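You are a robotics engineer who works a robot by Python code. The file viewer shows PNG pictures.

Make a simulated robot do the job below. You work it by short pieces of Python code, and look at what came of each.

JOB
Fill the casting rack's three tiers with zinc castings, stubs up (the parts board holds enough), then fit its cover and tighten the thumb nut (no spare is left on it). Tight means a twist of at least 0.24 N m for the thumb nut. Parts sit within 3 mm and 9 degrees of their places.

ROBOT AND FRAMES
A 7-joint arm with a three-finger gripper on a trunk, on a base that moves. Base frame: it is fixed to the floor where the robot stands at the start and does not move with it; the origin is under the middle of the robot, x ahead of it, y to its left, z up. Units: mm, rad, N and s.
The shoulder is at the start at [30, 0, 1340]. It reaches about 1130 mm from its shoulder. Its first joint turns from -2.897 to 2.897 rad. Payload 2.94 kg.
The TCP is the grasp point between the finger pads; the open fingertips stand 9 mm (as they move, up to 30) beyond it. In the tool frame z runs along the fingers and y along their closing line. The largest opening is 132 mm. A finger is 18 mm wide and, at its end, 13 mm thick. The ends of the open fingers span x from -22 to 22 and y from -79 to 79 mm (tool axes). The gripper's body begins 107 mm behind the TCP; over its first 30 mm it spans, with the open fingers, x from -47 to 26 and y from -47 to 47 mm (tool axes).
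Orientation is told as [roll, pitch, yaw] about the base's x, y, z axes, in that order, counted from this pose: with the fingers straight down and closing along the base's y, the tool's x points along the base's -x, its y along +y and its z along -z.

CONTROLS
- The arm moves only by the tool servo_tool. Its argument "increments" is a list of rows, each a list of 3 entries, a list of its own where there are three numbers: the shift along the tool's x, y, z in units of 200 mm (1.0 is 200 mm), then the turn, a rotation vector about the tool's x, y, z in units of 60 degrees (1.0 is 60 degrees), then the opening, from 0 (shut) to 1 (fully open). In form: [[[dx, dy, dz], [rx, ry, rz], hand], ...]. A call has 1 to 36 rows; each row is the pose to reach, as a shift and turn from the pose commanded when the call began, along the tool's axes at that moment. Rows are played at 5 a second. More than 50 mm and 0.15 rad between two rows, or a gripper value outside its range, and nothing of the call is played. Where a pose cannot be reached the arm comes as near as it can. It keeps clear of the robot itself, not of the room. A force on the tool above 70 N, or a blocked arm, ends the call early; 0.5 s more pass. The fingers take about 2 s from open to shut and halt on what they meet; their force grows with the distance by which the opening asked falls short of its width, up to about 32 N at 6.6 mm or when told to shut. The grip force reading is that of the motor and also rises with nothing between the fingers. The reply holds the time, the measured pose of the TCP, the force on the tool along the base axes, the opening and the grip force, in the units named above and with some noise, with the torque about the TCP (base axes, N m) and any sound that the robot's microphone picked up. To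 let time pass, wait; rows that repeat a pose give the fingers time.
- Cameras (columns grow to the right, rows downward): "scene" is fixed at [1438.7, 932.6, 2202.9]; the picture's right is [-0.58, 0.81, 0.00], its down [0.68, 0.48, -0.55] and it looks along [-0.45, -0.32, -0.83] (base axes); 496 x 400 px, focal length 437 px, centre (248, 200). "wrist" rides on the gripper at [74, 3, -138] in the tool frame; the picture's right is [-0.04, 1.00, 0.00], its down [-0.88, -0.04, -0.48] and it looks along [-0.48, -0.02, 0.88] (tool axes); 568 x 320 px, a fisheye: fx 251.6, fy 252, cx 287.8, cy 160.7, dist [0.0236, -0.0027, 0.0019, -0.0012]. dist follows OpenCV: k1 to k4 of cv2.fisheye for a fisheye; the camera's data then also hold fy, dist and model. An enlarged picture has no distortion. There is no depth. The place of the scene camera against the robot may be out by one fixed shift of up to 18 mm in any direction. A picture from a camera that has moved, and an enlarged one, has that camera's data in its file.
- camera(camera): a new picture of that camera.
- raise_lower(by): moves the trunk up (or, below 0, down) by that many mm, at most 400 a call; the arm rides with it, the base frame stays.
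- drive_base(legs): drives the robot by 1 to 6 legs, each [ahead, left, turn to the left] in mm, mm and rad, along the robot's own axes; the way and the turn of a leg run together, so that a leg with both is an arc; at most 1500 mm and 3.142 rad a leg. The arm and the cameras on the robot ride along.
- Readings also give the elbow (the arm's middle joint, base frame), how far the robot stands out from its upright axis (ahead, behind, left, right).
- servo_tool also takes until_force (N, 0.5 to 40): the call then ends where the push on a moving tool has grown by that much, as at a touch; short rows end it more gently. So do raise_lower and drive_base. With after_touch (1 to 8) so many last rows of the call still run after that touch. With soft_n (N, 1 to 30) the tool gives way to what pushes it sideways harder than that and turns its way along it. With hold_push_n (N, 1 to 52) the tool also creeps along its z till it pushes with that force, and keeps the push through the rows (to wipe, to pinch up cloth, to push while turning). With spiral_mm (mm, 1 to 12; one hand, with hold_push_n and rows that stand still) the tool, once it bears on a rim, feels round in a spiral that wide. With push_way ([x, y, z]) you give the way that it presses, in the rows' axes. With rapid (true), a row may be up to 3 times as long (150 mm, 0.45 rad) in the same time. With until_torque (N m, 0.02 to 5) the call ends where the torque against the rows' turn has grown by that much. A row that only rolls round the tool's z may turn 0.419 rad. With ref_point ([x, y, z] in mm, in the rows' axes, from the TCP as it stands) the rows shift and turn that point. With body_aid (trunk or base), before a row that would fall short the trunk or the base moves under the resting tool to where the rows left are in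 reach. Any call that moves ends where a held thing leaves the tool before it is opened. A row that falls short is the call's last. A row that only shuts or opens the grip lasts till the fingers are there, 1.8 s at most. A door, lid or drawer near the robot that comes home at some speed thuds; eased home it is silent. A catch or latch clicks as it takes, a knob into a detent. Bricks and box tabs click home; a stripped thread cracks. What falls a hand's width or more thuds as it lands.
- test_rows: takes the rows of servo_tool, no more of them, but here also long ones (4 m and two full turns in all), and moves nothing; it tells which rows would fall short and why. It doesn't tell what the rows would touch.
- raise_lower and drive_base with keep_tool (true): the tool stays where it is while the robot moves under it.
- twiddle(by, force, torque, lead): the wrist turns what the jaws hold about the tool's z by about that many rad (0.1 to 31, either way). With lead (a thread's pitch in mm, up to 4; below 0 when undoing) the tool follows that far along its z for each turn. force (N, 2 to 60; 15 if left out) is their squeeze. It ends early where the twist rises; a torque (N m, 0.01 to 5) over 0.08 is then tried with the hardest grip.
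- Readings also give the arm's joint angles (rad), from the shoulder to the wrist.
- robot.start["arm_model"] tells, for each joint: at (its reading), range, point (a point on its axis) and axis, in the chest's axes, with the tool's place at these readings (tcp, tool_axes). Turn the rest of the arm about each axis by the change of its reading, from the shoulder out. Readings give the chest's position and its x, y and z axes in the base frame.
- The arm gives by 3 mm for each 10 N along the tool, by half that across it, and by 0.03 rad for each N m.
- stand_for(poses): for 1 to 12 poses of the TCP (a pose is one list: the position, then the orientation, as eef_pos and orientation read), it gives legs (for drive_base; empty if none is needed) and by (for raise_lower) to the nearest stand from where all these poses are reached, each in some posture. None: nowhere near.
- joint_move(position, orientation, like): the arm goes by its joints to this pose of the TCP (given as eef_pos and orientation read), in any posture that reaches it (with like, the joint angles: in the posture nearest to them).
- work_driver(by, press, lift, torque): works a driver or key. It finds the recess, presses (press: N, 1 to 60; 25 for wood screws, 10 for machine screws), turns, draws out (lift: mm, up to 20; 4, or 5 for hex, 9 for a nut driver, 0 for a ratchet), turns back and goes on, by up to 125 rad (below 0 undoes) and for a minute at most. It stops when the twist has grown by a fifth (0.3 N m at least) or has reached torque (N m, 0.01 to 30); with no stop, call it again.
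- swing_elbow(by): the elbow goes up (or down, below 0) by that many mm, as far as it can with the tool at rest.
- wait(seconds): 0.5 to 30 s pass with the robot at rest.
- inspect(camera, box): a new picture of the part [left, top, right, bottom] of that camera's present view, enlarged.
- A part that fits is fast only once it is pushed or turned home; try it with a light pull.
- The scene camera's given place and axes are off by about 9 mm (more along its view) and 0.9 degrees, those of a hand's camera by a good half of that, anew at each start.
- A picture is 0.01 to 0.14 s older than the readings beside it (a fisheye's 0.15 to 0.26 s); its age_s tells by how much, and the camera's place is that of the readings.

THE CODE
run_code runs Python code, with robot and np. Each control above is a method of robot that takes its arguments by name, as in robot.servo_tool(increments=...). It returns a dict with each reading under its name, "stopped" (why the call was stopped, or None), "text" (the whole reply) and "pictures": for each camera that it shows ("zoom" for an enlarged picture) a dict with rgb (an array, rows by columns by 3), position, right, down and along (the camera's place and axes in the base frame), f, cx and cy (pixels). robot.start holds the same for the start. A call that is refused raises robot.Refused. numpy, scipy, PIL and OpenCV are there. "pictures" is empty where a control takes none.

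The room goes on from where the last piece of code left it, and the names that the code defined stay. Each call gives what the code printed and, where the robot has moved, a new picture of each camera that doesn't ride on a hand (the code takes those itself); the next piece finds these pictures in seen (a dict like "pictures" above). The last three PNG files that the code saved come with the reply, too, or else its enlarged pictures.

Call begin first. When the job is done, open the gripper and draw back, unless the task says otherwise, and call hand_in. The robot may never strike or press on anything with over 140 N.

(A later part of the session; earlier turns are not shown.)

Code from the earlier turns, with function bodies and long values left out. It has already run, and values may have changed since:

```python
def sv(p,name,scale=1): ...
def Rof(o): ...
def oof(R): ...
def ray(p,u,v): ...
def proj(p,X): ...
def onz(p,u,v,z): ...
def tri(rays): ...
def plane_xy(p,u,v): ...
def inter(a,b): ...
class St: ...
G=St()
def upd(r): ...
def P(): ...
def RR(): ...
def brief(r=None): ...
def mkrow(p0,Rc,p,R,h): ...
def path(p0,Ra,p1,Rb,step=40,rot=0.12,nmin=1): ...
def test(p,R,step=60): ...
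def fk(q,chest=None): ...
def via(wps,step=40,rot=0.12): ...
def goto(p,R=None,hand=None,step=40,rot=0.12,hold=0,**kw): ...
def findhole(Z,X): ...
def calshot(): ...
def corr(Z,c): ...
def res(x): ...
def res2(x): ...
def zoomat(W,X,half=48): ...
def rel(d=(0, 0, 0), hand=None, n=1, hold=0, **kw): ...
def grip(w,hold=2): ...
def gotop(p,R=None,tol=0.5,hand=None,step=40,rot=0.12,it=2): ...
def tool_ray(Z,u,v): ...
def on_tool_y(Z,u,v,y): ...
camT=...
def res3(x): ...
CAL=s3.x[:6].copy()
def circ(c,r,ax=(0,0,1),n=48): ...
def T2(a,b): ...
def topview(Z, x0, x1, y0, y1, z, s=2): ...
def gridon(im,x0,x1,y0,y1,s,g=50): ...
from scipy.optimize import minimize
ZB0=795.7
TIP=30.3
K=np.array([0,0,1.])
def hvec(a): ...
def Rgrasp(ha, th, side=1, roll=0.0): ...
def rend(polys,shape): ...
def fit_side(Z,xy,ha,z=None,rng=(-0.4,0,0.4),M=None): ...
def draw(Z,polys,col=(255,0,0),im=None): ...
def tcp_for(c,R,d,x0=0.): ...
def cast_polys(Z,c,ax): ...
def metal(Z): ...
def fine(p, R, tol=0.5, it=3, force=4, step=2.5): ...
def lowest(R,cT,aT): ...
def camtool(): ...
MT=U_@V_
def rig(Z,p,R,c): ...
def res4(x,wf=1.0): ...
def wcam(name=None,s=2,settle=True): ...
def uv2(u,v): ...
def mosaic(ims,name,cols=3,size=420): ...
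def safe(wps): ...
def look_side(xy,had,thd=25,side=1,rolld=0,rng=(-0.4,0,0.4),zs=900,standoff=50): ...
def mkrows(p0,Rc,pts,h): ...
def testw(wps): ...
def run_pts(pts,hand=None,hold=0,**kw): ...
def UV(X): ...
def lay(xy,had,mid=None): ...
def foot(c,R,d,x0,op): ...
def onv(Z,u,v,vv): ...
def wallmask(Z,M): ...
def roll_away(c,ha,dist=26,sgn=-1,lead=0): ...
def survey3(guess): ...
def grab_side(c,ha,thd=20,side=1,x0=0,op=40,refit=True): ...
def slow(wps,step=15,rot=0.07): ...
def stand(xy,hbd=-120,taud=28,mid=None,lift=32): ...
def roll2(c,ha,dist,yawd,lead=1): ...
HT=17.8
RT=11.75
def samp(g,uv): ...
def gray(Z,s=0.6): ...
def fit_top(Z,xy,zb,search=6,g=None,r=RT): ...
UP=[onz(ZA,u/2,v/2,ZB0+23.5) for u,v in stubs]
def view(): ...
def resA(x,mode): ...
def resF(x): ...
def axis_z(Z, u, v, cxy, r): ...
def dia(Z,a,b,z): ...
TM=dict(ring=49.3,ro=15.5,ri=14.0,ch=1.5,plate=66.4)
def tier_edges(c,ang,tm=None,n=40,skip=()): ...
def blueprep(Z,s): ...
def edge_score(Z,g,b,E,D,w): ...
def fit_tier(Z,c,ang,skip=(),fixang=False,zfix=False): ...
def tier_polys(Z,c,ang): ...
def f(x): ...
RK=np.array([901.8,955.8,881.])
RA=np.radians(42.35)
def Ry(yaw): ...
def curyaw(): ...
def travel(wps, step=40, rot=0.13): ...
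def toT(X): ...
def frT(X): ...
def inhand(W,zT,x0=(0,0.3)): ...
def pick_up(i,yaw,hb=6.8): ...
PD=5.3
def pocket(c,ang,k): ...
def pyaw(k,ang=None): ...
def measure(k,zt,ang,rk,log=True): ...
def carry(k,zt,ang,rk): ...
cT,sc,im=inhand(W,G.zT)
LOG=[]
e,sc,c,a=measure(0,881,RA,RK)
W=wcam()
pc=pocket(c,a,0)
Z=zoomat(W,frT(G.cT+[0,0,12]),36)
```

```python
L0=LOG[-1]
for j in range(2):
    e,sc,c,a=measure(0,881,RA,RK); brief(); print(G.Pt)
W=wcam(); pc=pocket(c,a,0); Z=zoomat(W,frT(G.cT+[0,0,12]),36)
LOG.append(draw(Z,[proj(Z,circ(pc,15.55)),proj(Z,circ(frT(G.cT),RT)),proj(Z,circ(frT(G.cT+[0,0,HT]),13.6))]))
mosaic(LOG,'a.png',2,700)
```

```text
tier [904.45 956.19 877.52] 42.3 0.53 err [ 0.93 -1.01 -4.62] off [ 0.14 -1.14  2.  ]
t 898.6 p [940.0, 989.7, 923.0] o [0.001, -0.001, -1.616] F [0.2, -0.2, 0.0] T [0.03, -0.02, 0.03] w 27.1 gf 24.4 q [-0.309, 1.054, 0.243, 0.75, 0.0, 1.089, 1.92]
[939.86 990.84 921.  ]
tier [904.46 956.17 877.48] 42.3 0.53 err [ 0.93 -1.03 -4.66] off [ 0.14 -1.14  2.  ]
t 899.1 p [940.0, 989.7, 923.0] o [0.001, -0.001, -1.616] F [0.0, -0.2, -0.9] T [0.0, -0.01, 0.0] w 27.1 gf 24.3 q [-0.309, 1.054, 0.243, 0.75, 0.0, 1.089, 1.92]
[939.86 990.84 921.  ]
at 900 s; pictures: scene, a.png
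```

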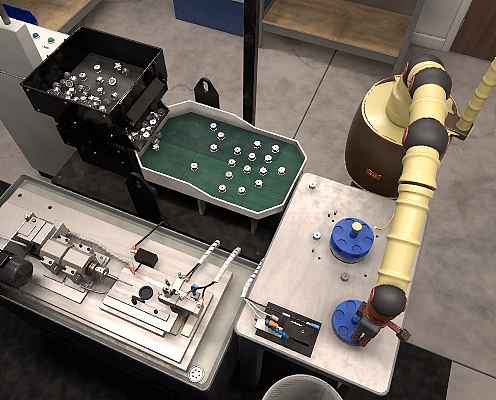

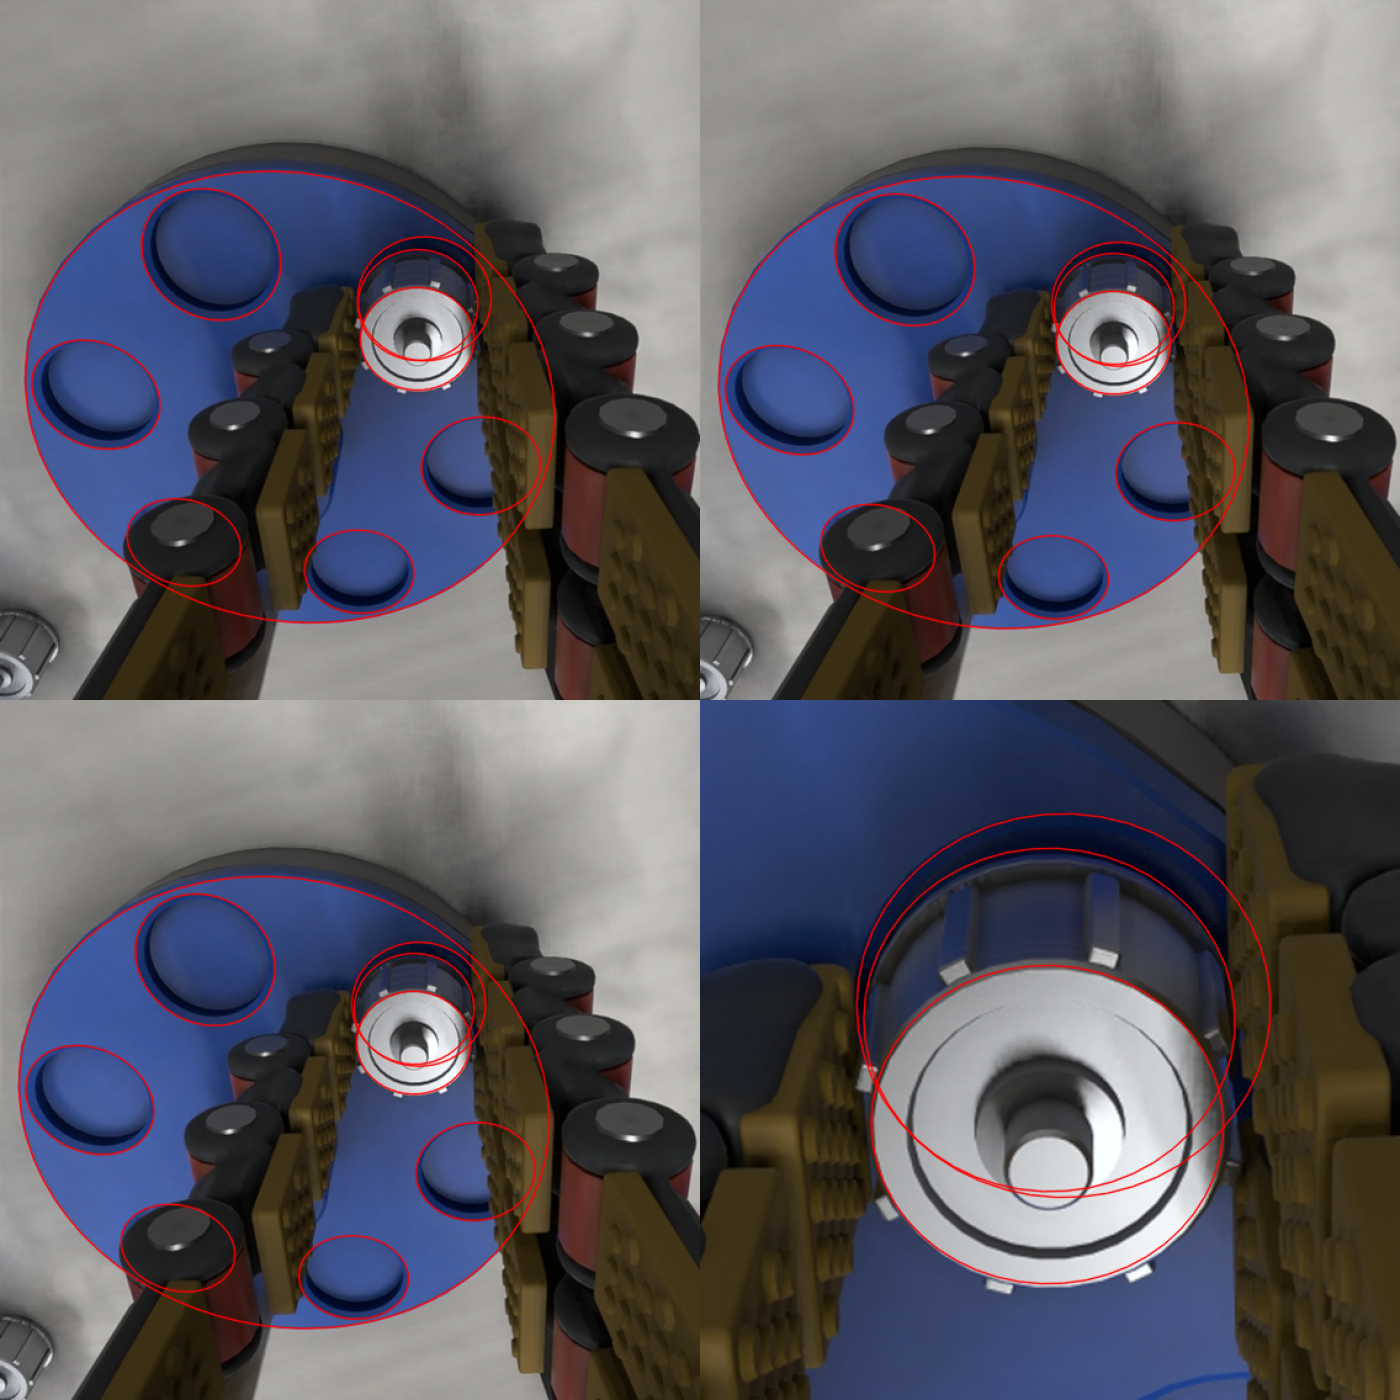

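```python
def wcam(name=None,s=2,settle=1.0):
    if settle: upd(robot.wait(seconds=settle))
    Wn=robot.camera(camera='wrist')['pictures']['wrist']; setT(Wn)
    p=corr(Wn,CAL)
    if name: sv(p,name,s)
    return p
def setT(Wn):
    Rt=np.stack([Wn['right'],Wn['down'],Wn['along']],1)@MT.T
    G.Pt=np.array(Wn['position'])-Rt@camT['position']; G.Rt=Rt; G.off=P()-G.Pt
def zoomat(W,X,half=48):
    u,v=proj(W,X)[0]
    if not(0<u<568 and 0<v<320): return None
    l=int(np.clip(round(u-half),0,568-2*half)); t=int(np.clip(round(v-half),0,320-2*half))
    Zr=robot.inspect(camera='wrist',box=[l,t,l+2*half,t+2*half])['pictures']['zoom']; setT(Zr)
    return corr(Zr,CAL)
LOG=[]
rel([e[0],e[1],e[2]+2.5],n=2,hold=1,until_force=3)
e,sc,c,a=measure(0,881,RA,RK)
z0=P()[2]
if np.hypot(e[0],e[1])<1.0:
    r=rel([e[0]*0.5,e[1]*0.5,e[2]-PD-2.5],n=10,until_force=2); brief(); print('sank',z0-P()[2],'expected',PD-e[2])
    e,sc,c,a=measure(0,881,RA,RK)
mosaic(LOG,'a.png',2,700)
```

```text
tier [903.39 954.8  878.31] 42.39 0.54 err [ 0.29 -0.11 -2.29] off [ 0.94 -0.79  0.83]
STOPPED: stopped in row 7: the force on the tool changed by as much as was asked; the commanded pose now lies on the row's line, as far along as the tool got
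t 903.3 p [941.7, 987.5, 915.4] o [-0.001, -0.001, -1.616] F [-0.1, 0.4, -0.4] T [-0.02, 0.0, -0.02] w 27.1 gf 24.2 q [-0.307, 1.068, 0.241, 0.742, 0.002, 1.084, 1.918]
sank 4.899999999999977 expected 7.592511738227858
tier [903.44 956.44 877.82] 42.25 0.54 err [-0.18 -0.77  2.08] off [ 1.68 -1.5   1.69]
at 904 s; pictures: scene, a.png
```

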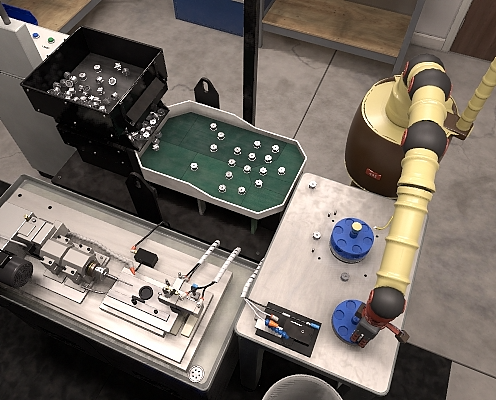

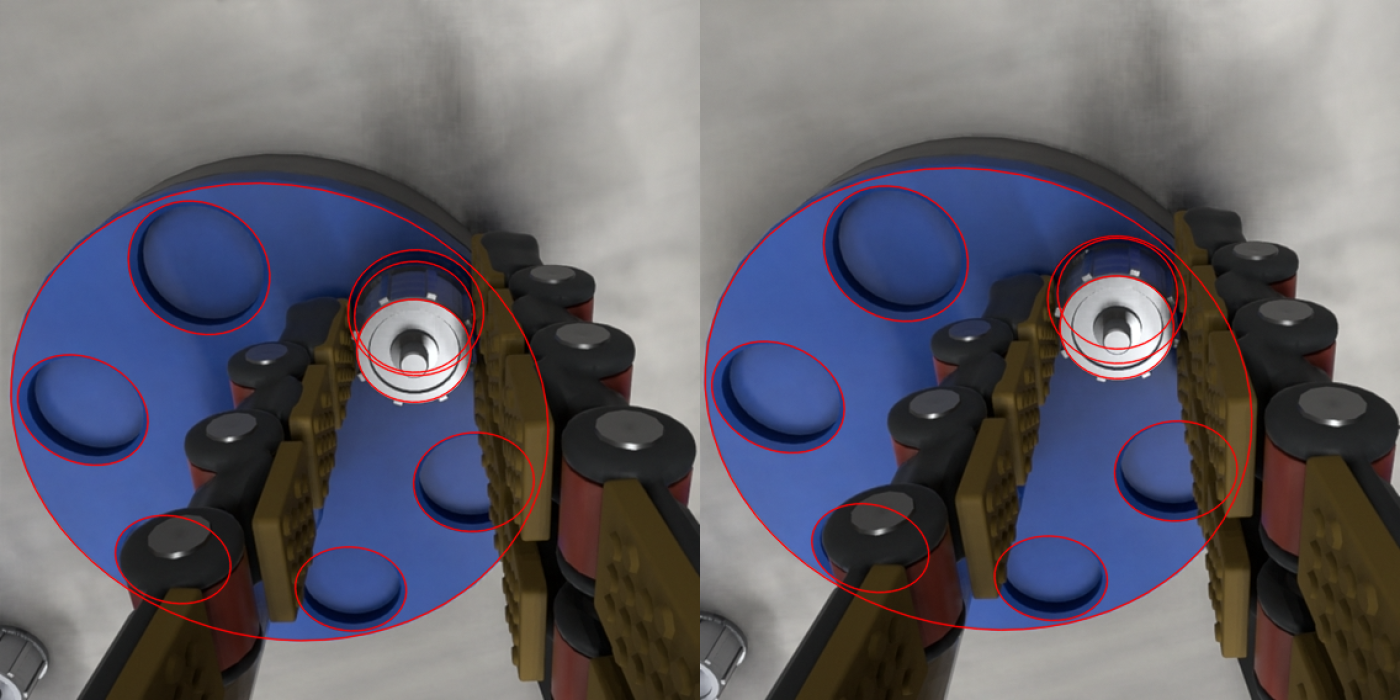

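```python
LOG=[]
r=rel([0,0,-5],n=10,until_force=6); brief()
e,sc,c,a=measure(0,881,RA,RK); brief()
W=wcam(settle=0); print(inhand(W,G.zT)[:2])
grip(34,3); brief()
W=wcam(); print(inhand(W,G.zT)[:2])
Z=zoomat(W,frT(G.cT+[0,0,12]),36); LOG.append(Z['rgb'])
mosaic(LOG,'a.png',2,700)
```

```text
t 906.5 p [941.7, 989.3, 912.8] o [-0.002, 0.002, -1.615] F [-1.4, 1.9, 3.5] T [0.04, 0.04, -0.03] w 27.1 gf 24.9 q [-0.307, 1.073, 0.241, 0.738, 0.003, 1.082, 1.916]
tier [903.67 956.3  877.43] 42.19 0.55 err [-0.23 -0.52  4.71] off [ 1.48 -0.97  1.21]
t 907.5 p [941.8, 989.3, 912.8] o [-0.004, 0.002, -1.615] F [-2.8, 2.0, 4.1] T [0.03, 0.07, -0.01] w 27.1 gf 24.4 q [-0.307, 1.077, 0.239, 0.735, 0.003, 1.086, 1.915]
(array([-0.29,  0.36, 21.07]), np.float64(0.8307524919509888))
t 910.1 p [941.6, 989.2, 912.9] o [-0.003, -0.002, -1.614] F [-0.3, -0.2, 0.0] T [-0.02, -0.01, -0.01] w 33.8 gf 0.0 q [-0.307, 1.073, 0.241, 0.738, 0.0, 1.087, 1.918]
(array([-0.  ,  0.35, 21.07]), np.float64(0.8405786752700806))
at 911 s; pictures: scene, a.png
```

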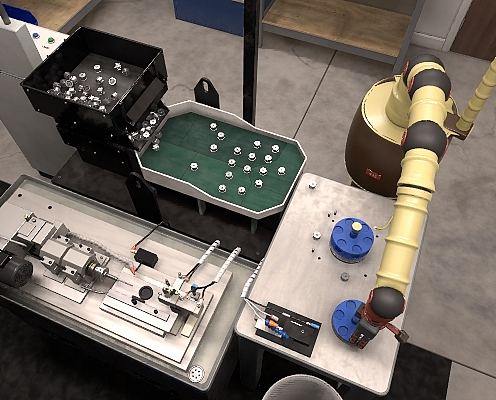

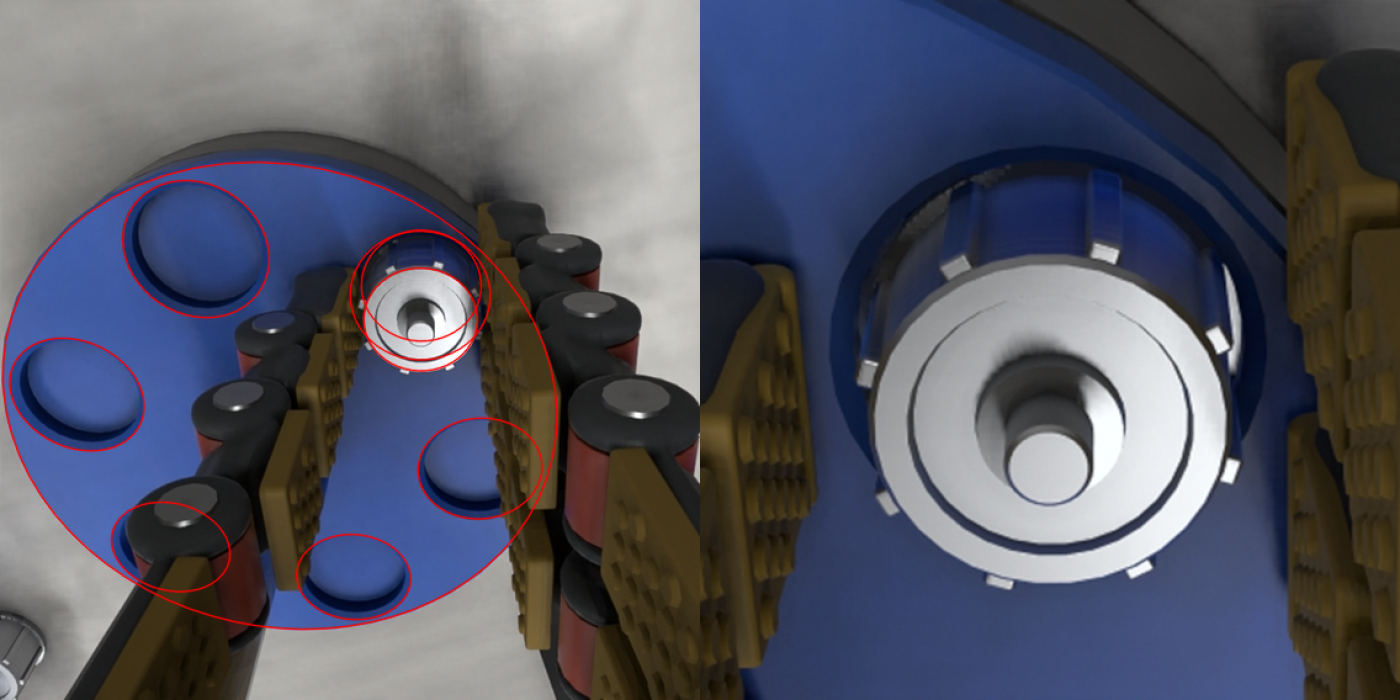

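```python
def retreat():
    p=P(); R=RR()
    r=run_pts(via([(p+[0,0,24],R)],8),None,0,until_force=5)
    if r.get('stopped'): raise RuntimeError('touch on retreat')
    goto([p[0],p[1],1062],R,step=30)
def place(k,zt,ang,rk):
    carry(k,zt,ang,rk)
    W=wcam(); cT,sc,im=inhand(W,G.zT)
    print('inhand',cT,round(sc,2),G.r['grip_width'])
    if sc<0.5 or np.linalg.norm(cT-G.cT)>1.5: LOG.append(im); raise RuntimeError('in-hand changed')
    G.cT=(cT+G.cT)/2
    e,sc,c,a=measure(k,zt,ang,rk,log=False)
    if sc<0.25 or np.hypot(e[0],e[1])>6 or abs(a-ang)>0.03: measure(k,zt,ang,rk); raise RuntimeError('tier fit')
    for j in range(4):
        r=rel([e[0],e[1],min(e[2]+2.2,1.0)],n=3 if j==0 else 1,hold=1,until_force=3)
        e,sc,c,a=measure(k,zt,ang,rk,log=False)
        if np.hypot(e[0],e[1])<0.6: break
    if np.hypot(e[0],e[1])>1.2: raise RuntimeError('not aligned')
    for j in range(3):
        r=rel([e[0]*0.7,e[1]*0.7,e[2]-PD-2.0],n=8,hold=1,until_force=5); print('F',G.r['force'])
        e,sc,c,a=measure(k,zt,ang,rk,log=False)
        if e[2]>3.6: break
    if e[2]<3.0: measure(k,zt,ang,rk); raise RuntimeError('not seated')
    grip(34,3)
    W=wcam(); Z=zoomat(W,frT(G.cT+[0,0,12]),40); LOG.append(Z['rgb'])
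    retreat()
def back(i,yaw=-0.7):
    y0=curyaw(); c=UP[i]
    travel([([830,790,1062],(y0+yaw)/2),([680,560,1010],yaw),([(c[0]+640)/2,(c[1]+480)/2,940],yaw)])
def cycle(i,k,zt,ang,rk,yaw=-0.7):
    print('== casting',i,'pocket',k)
    back(i,yaw); pick_up(i,yaw,hb=6.5); place(k,zt,ang,rk)
retreat()
LOG=[]
RK1=np.array([902.8,955.9,879.5])
cycle(0,1,879.5,RA,RK1)
cycle(5,2,879.5,RA,RK1)
mosaic(LOG,'a.png',3,420)
```

```text
== casting 0 pocket 1
top [499.52 434.77 813.5 ] 0.81 off [1.5  0.2  1.23]
STOPPED: stopped in row 7: the force on the tool changed by as much as was asked; the commanded pose now lies on the row's line, as far along as the tool got
floor 824.0 before close [-0.32 -0.97 19.2 ]
held 27.4 27.4 24.2 h 6.6 [ 0.17  0.29 19.1 ] 0.9
inhand [-0.67  0.44 19.1 ] 0.38 27.4
Traceback (most recent call last):
  File "code77", line 37, in <module>
    cycle(0,1,879.5,RA,RK1)
    ~~~~~^^^^^^^^^^^^^^^^^^
  File "code77", line 33, in cycle
    back(i,yaw); pick_up(i,yaw,hb=6.5); place(k,zt,ang,rk)
                                        ~~~~~^^^^^^^^^^^^^
  File "code77", line 11, in place
    if sc<0.5 or np.linalg.norm(cT-G.cT)>1.5: LOG.append(im); raise RuntimeError('in-hand changed')
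                                                              ^^^^^^^^^^^^^^^^^^^^^^^^^^^^^^^^^^^^^
RuntimeError: in-hand changed
at 952 s; pictures: scene, 1128_zoom.png, 1135_zoom.png, 1147_zoom.png
```

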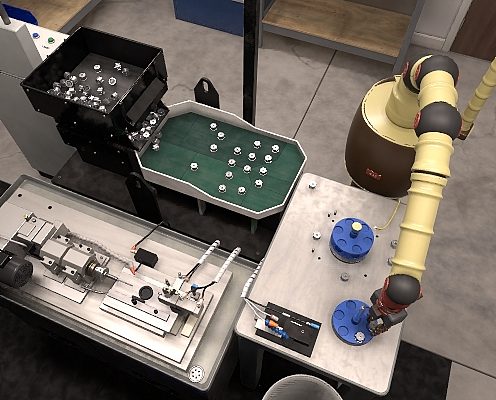

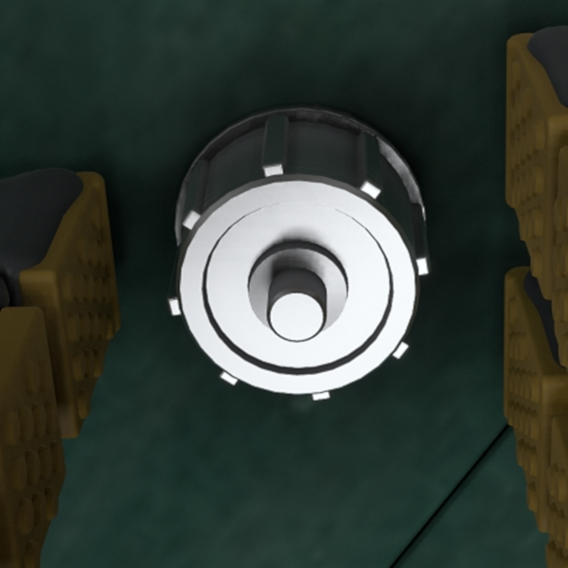

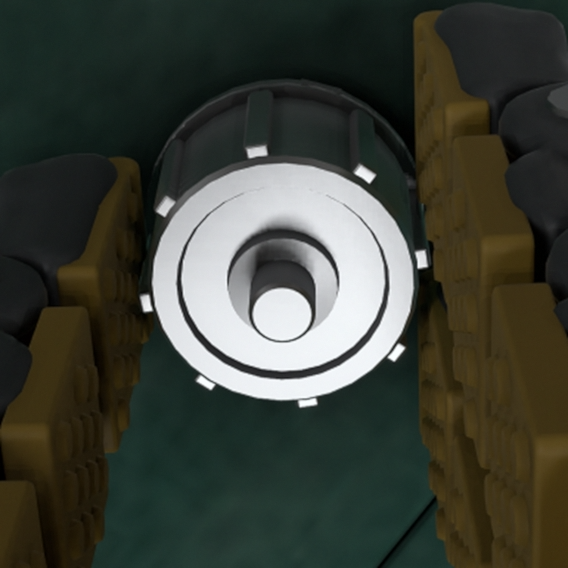

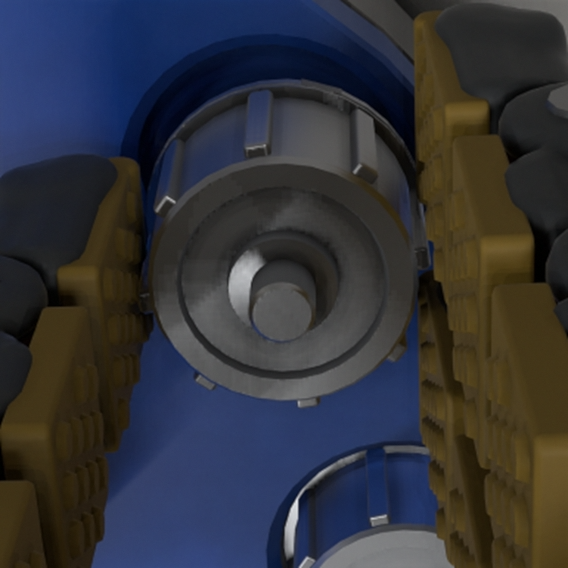

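```python
def place(k,zt,ang,rk,docarry=True):
    if docarry: carry(k,zt,ang,rk)
    if not 25<G.r['grip_width']<29: raise RuntimeError('grip')
    e,sc,c,a=measure(k,zt,ang,rk,log=False)
    if sc<0.25 or np.hypot(e[0],e[1])>6 or abs(a-ang)>0.03: measure(k,zt,ang,rk); raise RuntimeError('tier fit')
    for j in range(4):
        r=rel([e[0],e[1],min(e[2]+2.2,1.0)],n=3 if j==0 else 1,hold=1,until_force=3)
        e,sc,c,a=measure(k,zt,ang,rk,log=False)
        if np.hypot(e[0],e[1])<0.6: break
    if np.hypot(e[0],e[1])>1.2: raise RuntimeError('not aligned')
    for j in range(3):
        r=rel([e[0]*0.7,e[1]*0.7,e[2]-PD-2.0],n=8,hold=1,until_force=5); print('F',G.r['force'])
        e,sc,c,a=measure(k,zt,ang,rk,log=False)
        if e[2]>3.6: break
    if e[2]<3.0: measure(k,zt,ang,rk); raise RuntimeError('not seated')
    grip(34,3)
    W=wcam(); Z=zoomat(W,frT(G.cT+[0,0,12]),40); LOG.append(Z['rgb'])
    retreat()
LOG=[]
place(1,879.5,RA,RK1,docarry=False)
cycle(5,2,879.5,RA,RK1)
mosaic(LOG,'a.png',4,350)
```

```text
tier [901.32 955.18 877.77] 42.44 0.55 err [-0.35 -1.67 -9.38] off [3.29 1.19 1.34]
tier [902.67 955.75 878.08] 42.38 0.53 err [-0.55  0.62 -2.72] off [ 1.23 -0.47  1.7 ]
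tier [902.65 955.76 878.16] 42.39 0.53 err [-0.58  0.63 -2.74] off [ 1.23 -0.47  1.6 ]
tier [901.97 956.42 878.74] 42.48 0.52 err [ 0.43 -0.14 -2.81] off [ 1.83 -1.3   0.75]
F [-2.4, 1.2, 3.4]
tier [903.37 955.09 878.22] 42.35 0.5 err [0.03 0.07 5.43] off [ 0.7  -0.83  0.51]
== casting 5 pocket 2
top [603.02 394.99 813.5 ] 0.86 off [1.34 1.03 0.64]
STOPPED: stopped in row 7: the force on the tool changed by as much as was asked; the commanded pose now lies on the row's line, as far along as the tool got
floor 825.1 before close [-0.   -1.03 19.98]
held 27.2 27.2 24.3 h 7.9 [-0.76  0.5  20.38] 0.87
tier [903.12 954.8  879.55] 42.41 0.48 err [-0.77 -1.79 -9.26] off [0.63 0.87 0.  ]
tier [902.64 953.74 878.04] 42.5 0.42 err [ 0.47  0.1  -3.8 ] off [0.13 1.01 0.98]
STOPPED: stopped in row 9: the force on the tool changed by as much as was asked; the commanded pose now lies on the row's line, as far along as the tool got
F [-1.0, -1.3, 0.6]
tier [902.5  953.8  878.51] 42.71 0.38 err [-0.03 -0.51  4.54] off [0.76 2.13 0.65]
at 1016 s; pictures: scene, a.png
```

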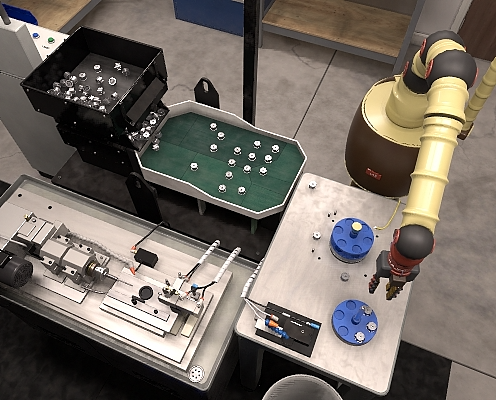

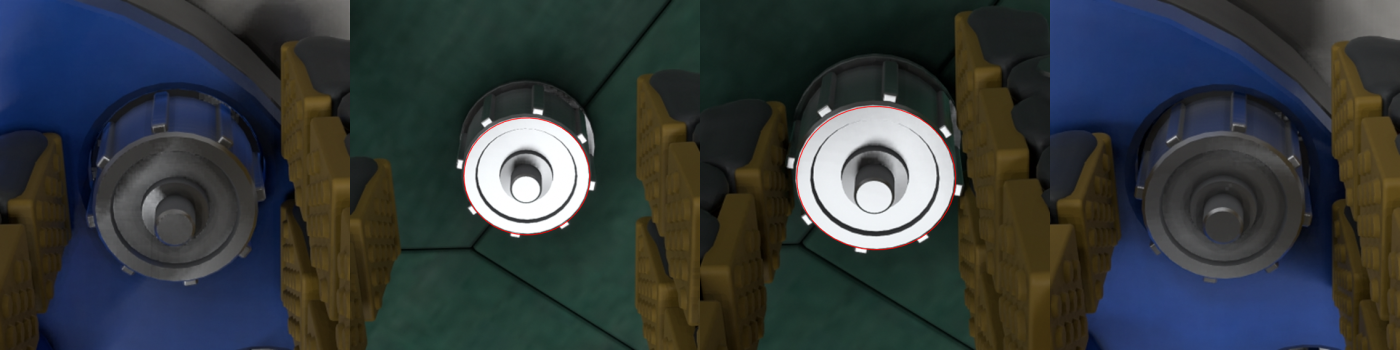

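```python
def occl(E,cam,cyls):
    vis=np.ones(len(E),bool); d=cam-E; d/=d[:,2:3]
    for c,r,z0,z1 in cyls:
        for z in np.linspace(z0,z1,8):
            h=z-E[:,2]; q=E[:,:2]+d[:,:2]*h[:,None]
            vis&=~((h>-0.5)&(np.linalg.norm(q-c[:2],axis=1)<r))
    return vis
def fit_tier(Z,c,ang,skip=(),fixang=False,held=None):
    px=np.linalg.norm(c-Z['position'])/Z['f']; x=np.zeros(4)
    o=c-Z['position']; o/=np.linalg.norm(o)
    def unp(x): return c+[x[0],x[1],0]+o*x[2]*3,ang+(0 if fixang else x[3]/50)
    for w,stp in [(1.2,1.5),(max(0.35,0.9*px),0.4)]:
        g,b=blueprep(Z,max(0.6,0.6*w/px))
        cc,aa=unp(x); E,D=tier_edges(cc,aa)
        cyls=[(pocket(cc,aa,k),14.3,cc[2]+1.5,cc[2]+13) for k in skip]+[(cc,13.5,cc[2],cc[2]+25),(cc,8.5,cc[2]+25,cc[2]+75),(cc,8.5,cc[2]+75,1007)]
        if held is not None: cyls.append((held,14.3,max(held[2],cc[2]+1.5),held[2]+18))
        m=occl(E,Z['position'],cyls).astype(float)
        for k in skip: m[k*80+40:k*80+80]=0
        def f(x):
            cc,aa=unp(x); E,D=tier_edges(cc,aa)
            ui,uo=proj(Z,E-D*w),proj(Z,E+D*w); ins=(ui.min(1)>1)&(ui.max(1)<566)
            wt=samp(b,ui)*ins*m; wt[:-120]*=samp(b,uo)[:-120]
            return -(wt*np.tanh(np.abs(samp(g,ui)-samp(g,uo))/0.15)).sum()/m.sum()
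        if w==1.2:
            x[:2]=min([(f(np.array([i,j,0,0])),i,j) for i in np.arange(-4,4.1,1) for j in np.arange(-4,4.1,1)])[1:]
        else:
            x[:3]=min([(f(np.array([x[0]+i,x[1]+j,x[2]+l,x[3]])),x[0]+i,x[1]+j,x[2]+l) for i in np.arange(-1.2,1.3,0.3) for j in np.arange(-1.2,1.3,0.3) for l in (-1,-0.5,0,0.5,1)])[1:]
        s=minimize(f,x,method='Nelder-Mead',options=dict(initial_simplex=np.vstack([x,x+stp*np.eye(4)]),xatol=0.01,fatol=1e-5)); x=s.x
    cc,aa=unp(x); return cc,aa,-s.fun
def measure(k,zt,ang,rk,log=True):
    W=wcam(); c0=np.array([rk[0],rk[1],zt]); pc=pocket(c0,ang,k)
    Z=zoomat(W,0.7*pc+0.3*c0,100); cb=frT(G.cT+[0,0,HT])
    c,a,sc=fit_tier(Z,c0,ang,skip=range(k),fixang=k>=3,held=cb)
    pc=pocket(c,a,k); e=pc-cb
    G.last=draw(Z,tier_polys(Z,c,a)+[proj(Z,circ(frT(G.cT),RT))])
    if log: LOG.append(G.last)
    print('  tier',c,round(np.degrees(a),2),round(sc,2),'err',e)
    return e,sc,c,a
LOG=[]
cycle(4,3,878.5,np.radians(42.4),RK1); LOG.append(G.last)
cycle(6,4,878.5,np.radians(42.4),RK1); LOG.append(G.last)
mosaic([LOG[i] for i in (2,3,6,7)],'a.png',2,650)
```

```text
== casting 4 pocket 3
top [542.7  377.15 813.5 ] 0.83 off [ 1.85 -1.29  1.76]
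STOPPED: stopped in row 8: the force on the tool changed by as much as was asked; the commanded pose now lies on the row's line, as far along as the tool got
floor 825.2 before close [-0.62  0.06 19.73]
held 27.1 27.1 24.2 h 9.0 [-1.53  0.03 21.53] 0.88
  tier [902.61 954.38 879.  ] 42.4 0.67 err [-0.3  -2.92 -8.31]
  tier [903.39 955.19 878.06] 42.4 0.63 err [-0.62 -0.55 -2.59]
  tier [904.51 952.69 876.82] 42.4 0.61 err [-0.07 -0.38 -1.48]
F [-1.3, 1.0, 2.5]
  tier [904.66 953.59 877.36] 42.4 0.54 err [-0.6   0.36  4.48]
== casting 6 pocket 4
top [668.97 361.16 813.5 ] 0.85 off [ 0.93 -0.33  0.44]
STOPPED: stopped in row 7: the force on the tool changed by as much as was asked; the commanded pose now lies on the row's line, as far along as the tool got
floor 825.4 before close [-0.21  0.59 20.7 ]
held 27.3 27.3 23.9 h 7.2 [-0.04  0.27 19.7 ] 0.88
  tier [905.06 954.97 877.64] 42.4 0.71 err [-0.03 -0.22 -7.7 ]
  tier [904.52 955.14 878.1 ] 42.4 0.72 err [ 0.3   0.62 -2.34]
  tier [903.92 954.83 876.92] 42.4 0.71 err [-0.32 -0.02 -1.74]
STOPPED: stopped in row 8: the force on the tool changed by as much as was asked; the commanded pose now lies on the row's line, as far along as the tool got
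F [2.1, -0.4, -0.1]
  tier [904.32 954.89 877.47] 42.4 0.68 err [-0.58  0.13  2.82]
STOPPED: stopped in row 8: the force on the tool changed by as much as was asked; the commanded pose now lies on the row's line, as far along as the tool got
F [1.2, 0.5, 0.6]
  tier [904.39 954.95 877.47] 42.4 0.68 err [-0.57  0.25  2.81]
STOPPED: stopped in row 7: the force on the tool changed by as much as was asked; the commanded pose now lies on the row's line, as far along as the tool got
F [1.1, 0.5, 0.7]
  tier [904.33 953.98 877.77] 42.4 0.7 err [-0.51  0.11  2.86]
  tier [904.33 953.97 877.9 ] 42.4 0.69 err [-0.51  0.14  2.91]
Traceback (most recent call last):
  File "code79", line 42, in <module>
    cycle(6,4,878.5,np.radians(42.4),RK1); LOG.append(G.last)
    ~~~~~^^^^^^^^^^^^^^^^^^^^^^^^^^^^^^^^
  File "code77", line 33, in cycle
    back(i,yaw); pick_up(i,yaw,hb=6.5); place(k,zt,ang,rk)
                                        ~~~~~^^^^^^^^^^^^^
  File "code78", line 16, in place
    if e[2]<3.0: measure(k,zt,ang,rk); raise RuntimeError('not seated')
                                       ^^^^^^^^^^^^^^^^^^^^^^^^^^^^^^^^
RuntimeError: not seated
at 1122 s; pictures: scene, 1337_zoom.png, 1341_zoom.png, 1344_zoom.png
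```

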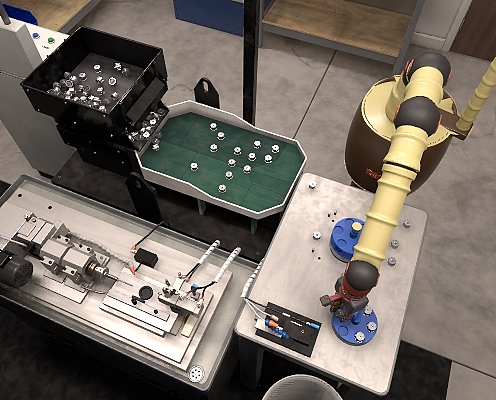

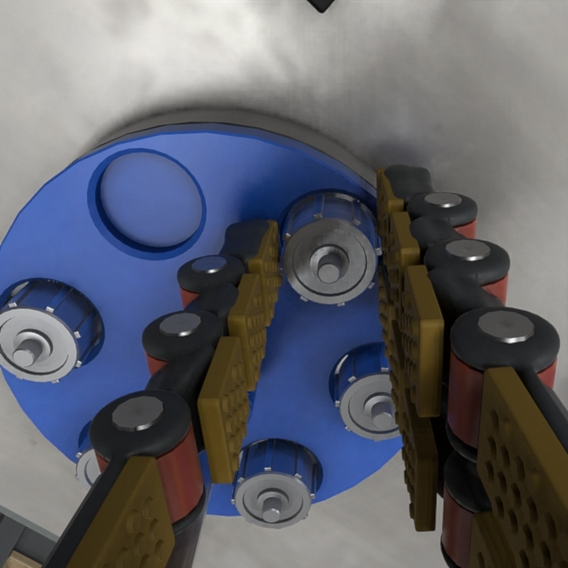

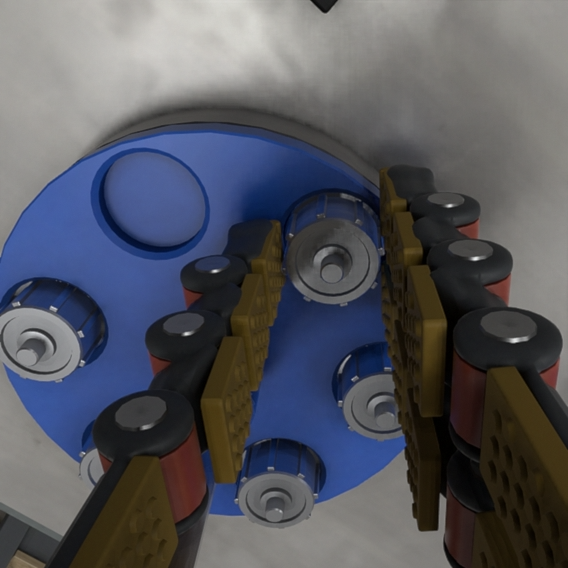

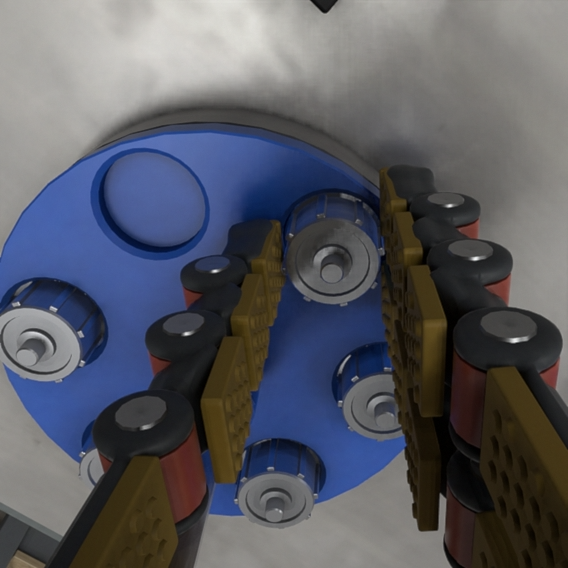

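```python
L1=LOG; LOG=[]
W=wcam(); X=frT(G.cT+[0,0,12]); Z=zoomat(W,X,40); LOG.append(Z['rgb']); brief()
grip(34,3)
W=wcam(); Z=zoomat(W,X,40); LOG.append(Z['rgb']); brief()
mosaic(LOG+[L1[2],L1[3]],'a.png',2,650)
```

```text
t 1123.5 p [914.8, 906.2, 913.9] o [0.0, 0.009, 2.573] F [1.8, 1.0, 0.9] T [0.08, -0.05, -0.02] w 27.3 gf 23.9 q [-0.218, 0.885, 0.367, 0.93, -0.007, 0.948, -2.353]
t 1125.7 p [913.6, 906.4, 913.8] o [0.011, 0.004, 2.572] F [-0.1, -0.2, 0.1] T [0.0, 0.01, 0.02] w 33.8 gf 0.1 q [-0.22, 0.89, 0.363, 0.925, -0.012, 0.96, -2.349]
at 1126 s; pictures: scene, a.png
```

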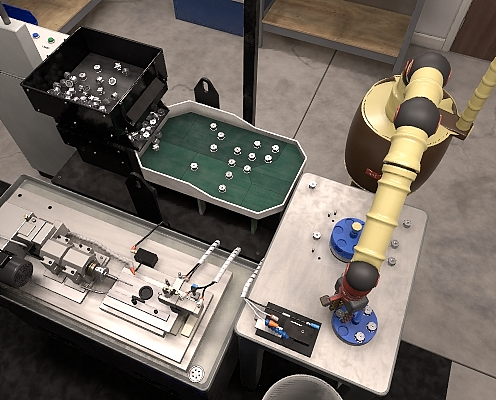

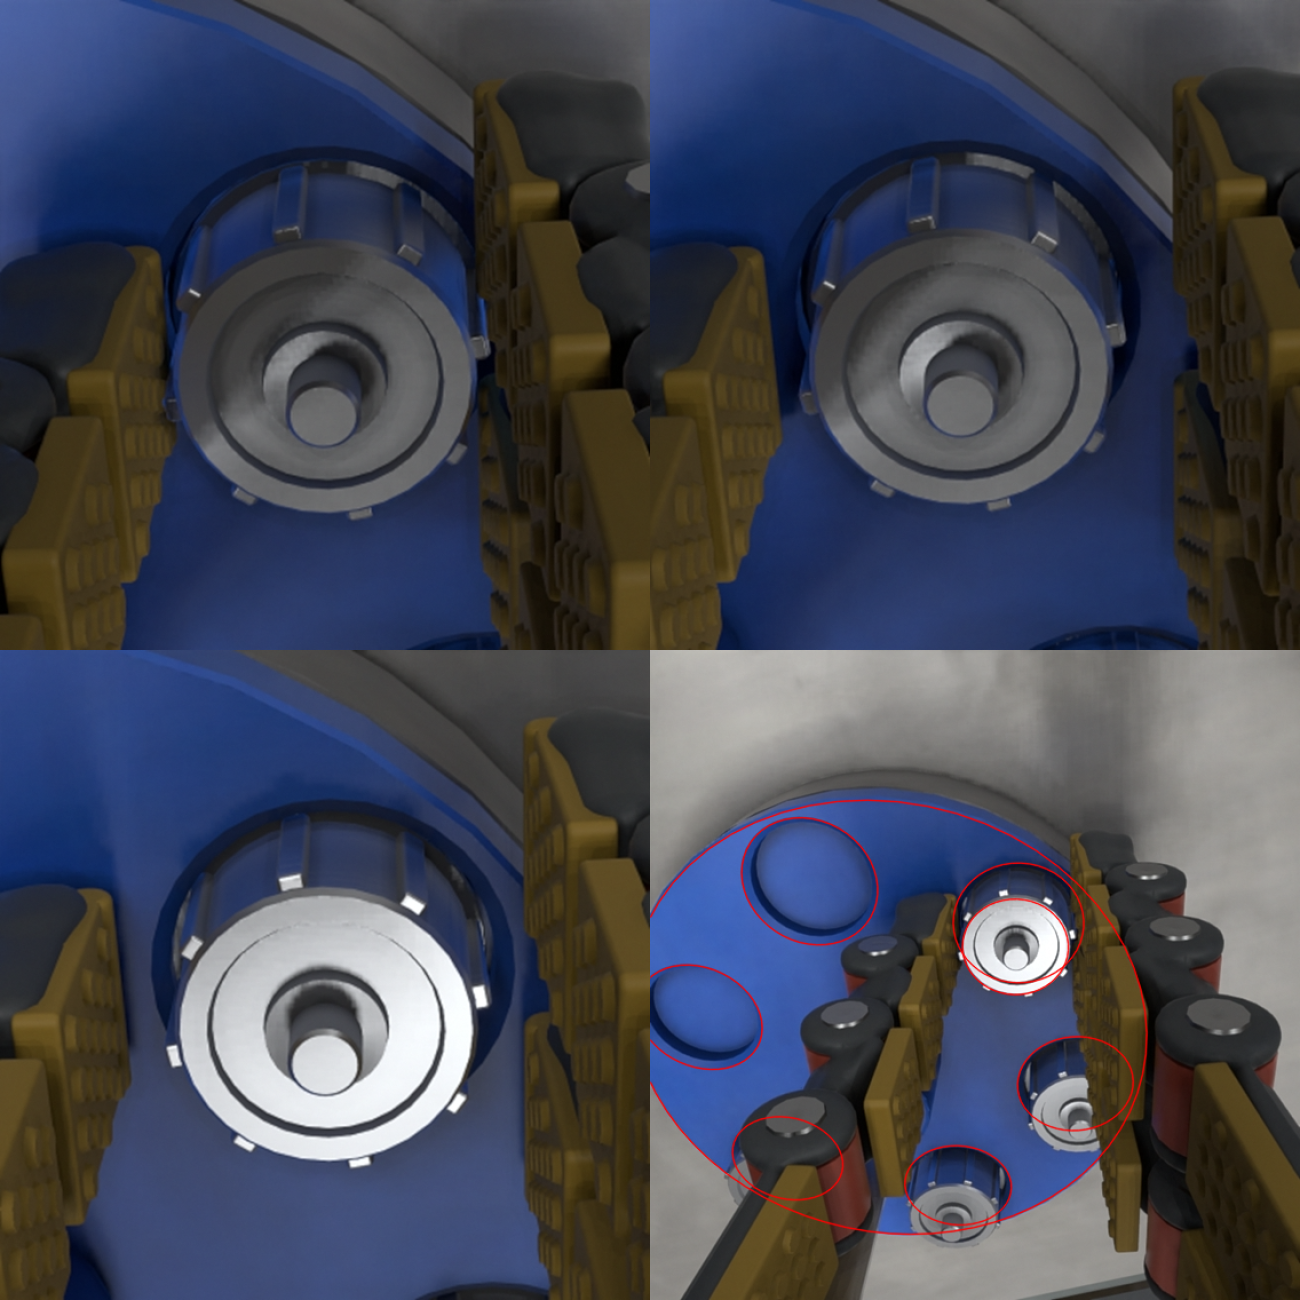

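```python
retreat()
def place(k,zt,ang,rk,docarry=True):
    if docarry: carry(k,zt,ang,rk)
    if not 25<G.r['grip_width']<29: raise RuntimeError('grip')
    e,sc,c,a=measure(k,zt,ang,rk,log=False)
    if sc<0.35 or np.hypot(e[0],e[1])>6 or abs(a-ang)>0.03: LOG.append(G.last); raise RuntimeError('tier fit')
    for j in range(4):
        r=rel([e[0],e[1],min(e[2]+2.2,1.0)],n=3 if j==0 else 1,hold=1,until_force=3)
        e,sc,c,a=measure(k,zt,ang,rk,log=False)
        if np.hypot(e[0],e[1])<0.6: break
    if np.hypot(e[0],e[1])>1.2: LOG.append(G.last); raise RuntimeError('not aligned')
    for j in range(2):
        r=rel([e[0]*0.7,e[1]*0.7,e[2]-PD-2.0],n=8,hold=1,until_force=5); print('  F',G.r['force'])
        e,sc,c,a=measure(k,zt,ang,rk,log=False)
        if e[2]>3.6: break
    if e[2]<2.2: LOG.append(G.last); raise RuntimeError('not seated')
    grip(34,3)
    W=wcam(); Z=zoomat(W,frT(G.cT+[0,0,12]),40); LOG.append(Z['rgb'])
    retreat()
LOG=[]
cycle(3,5,878,np.radians(42.4),np.array([903.5,955.3,0])); LOG.append(G.last)
mosaic(LOG[2:],'a.png',2,600)
def sideview(zt,name,p=(800,1000),o=(0,-0.6,-0.35),dz=85):
    y0=curyaw(); travel([([p[0]+20,p[1]-10,1080],o[2])]); G.hand=0.7
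    safe([([p[0],p[1],zt+dz],Rof(list(o)))]); W=wcam(); Z=zoomat(W,[903,955.5,zt+8],75); sv(Z,name,2)
    safe([([p[0]+20,p[1]-10,1080],Ry(o[2]))])
    return Z
ZS=sideview(879,'b.png')
```

```text
== casting 3 pocket 5
top [479.74 357.69 813.5 ] 0.83 off [ 1.08  0.14 -0.48]
STOPPED: stopped in row 6: the force on the tool changed by as much as was asked; the commanded pose now lies on the row's line, as far along as the tool got
floor 825.8 before close [ 0.31 -0.49 19.3 ]
held 27.3 27.3 24.4 h 7.2 [ 0.98  0.29 19.69] 0.86
  tier [904.82 955.22 878.44] 42.4 0.6 err [ 1.57 -1.78 -7.8 ]
  tier [902.78 956.07 878.54] 42.4 0.56 err [-0.39 -0.16 -1.46]
STOPPED: stopped in row 9: the force on the tool changed by as much as was asked; the commanded pose now lies on the row's line, as far along as the tool got
  F [-0.8, 0.3, 0.6]
  tier [903.11 955.   877.98] 42.4 0.53 err [-0.22 -0.78  2.42]
STOPPED: stopped in row 7: the force on the tool changed by as much as was asked; the commanded pose now lies on the row's line, as far along as the tool got
  F [-0.3, 2.3, 0.7]
  tier [903.92 954.47 878.97] 42.4 0.55 err [ 0.02 -0.47  3.08]
OFF by 3.330165161069304 clock: 1184.4
eef_pos: [951.3, 936.6, 1060.4]
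orientation: [0.003, -0.004, -1.273]
force: [-0.8, -0.7, -0.3]
wrist_torque: [0.01, -0.06, 0.02]
grip_width: 33.9
gripper_force: 0.0
joint angles: [-0.244
at 1192 s; pictures: scene, a.png, b.png
```

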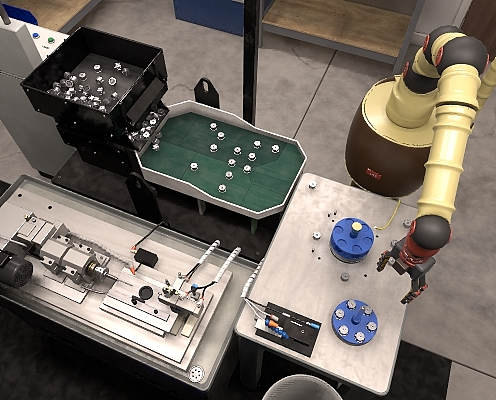

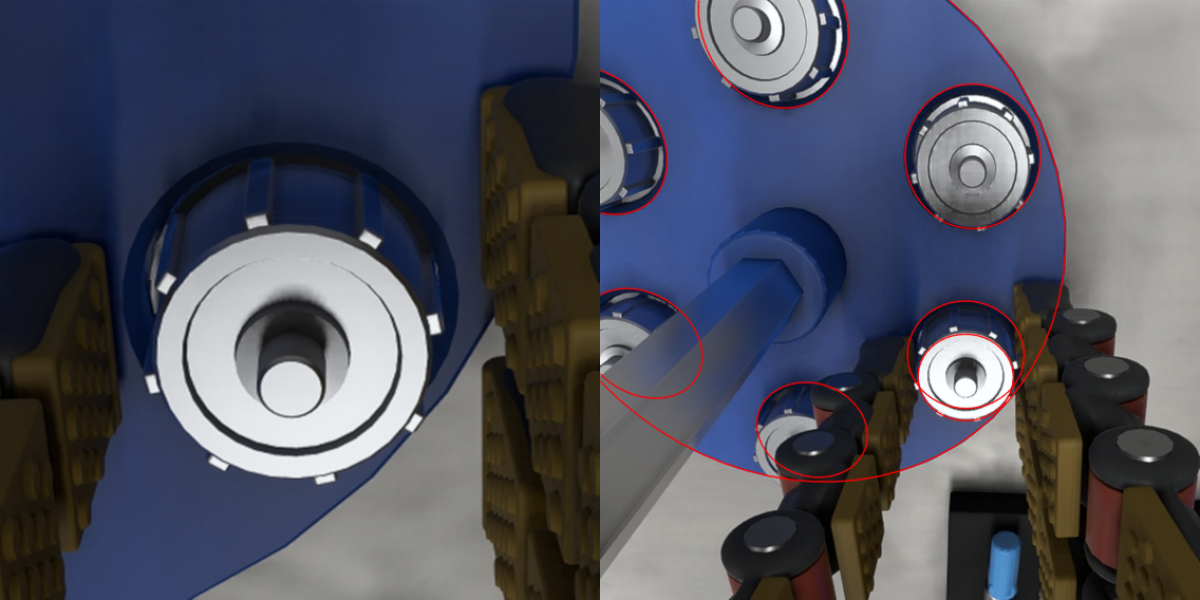

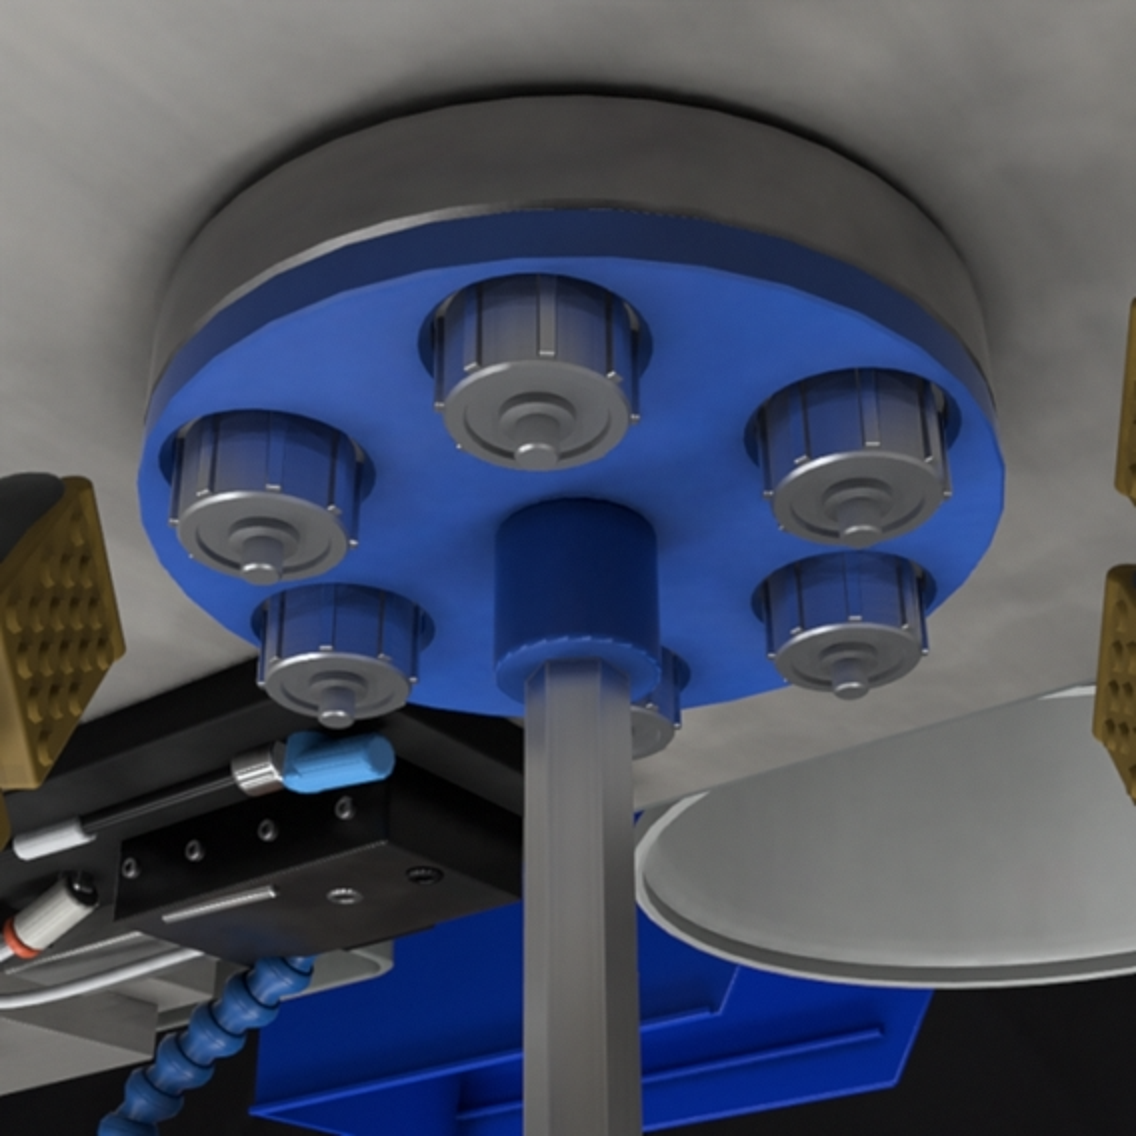

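```python
def checktier(Z,zt,name,ang=np.radians(42.4)):
    c,a,sc=fit_tier(Z,np.array([903,955.7,zt]),ang,skip=range(6),fixang=True); print(c,sc)
    polys=tier_polys(Z,c,a)
    for k in range(6):
        pc=pocket(c,a,k); polys+=[proj(Z,circ(pc+K*(HT-PD),RT)),proj(Z,circ(pc+K*(23.7-PD),2.6))]
    sv(draw(Z,polys),name,2); return c
checktier(ZS,880,'a.png')
SK=np.array([673.8,816.7,0])
travel([([660,815,1090],0.2)]); brief()
WA=wcam(); ZA=zoomat(WA,[673.8,816.7,945],85); sv(ZA,'b.png',2)
travel([([640,690,1090],1.3)])
safe([([640,700,1020],Rof([0,-0.75,1.3]))]); brief()
WB=wcam(); ZB=zoomat(WB,[673.8,816.7,930],100); sv(ZB,'c.png',2)
```

```text
[901.93 956.35 879.64] 0.7991861844503153
t 1193.6 p [658.0, 818.7, 1090.7] o [-0.002, 0.002, 0.199] F [-0.3, -0.2, 1.0] T [-0.02, 0.01, 0.0] w 92.6 gf 0.1 q [-0.154, 0.049, 0.51, 1.756, -0.002, 0.824, -0.047]
t 1200.1 p [638.1, 701.0, 1017.9] o [0.008, -0.749, 1.292] F [-0.6, -0.7, 0.7] T [0.01, -0.03, -0.02] w 92.6 gf 0.0 q [0.471, 0.134, 0.745, 1.723, 0.932, 0.981, -2.489]
at 1201 s; pictures: scene, a.png, b.png, c.png
```

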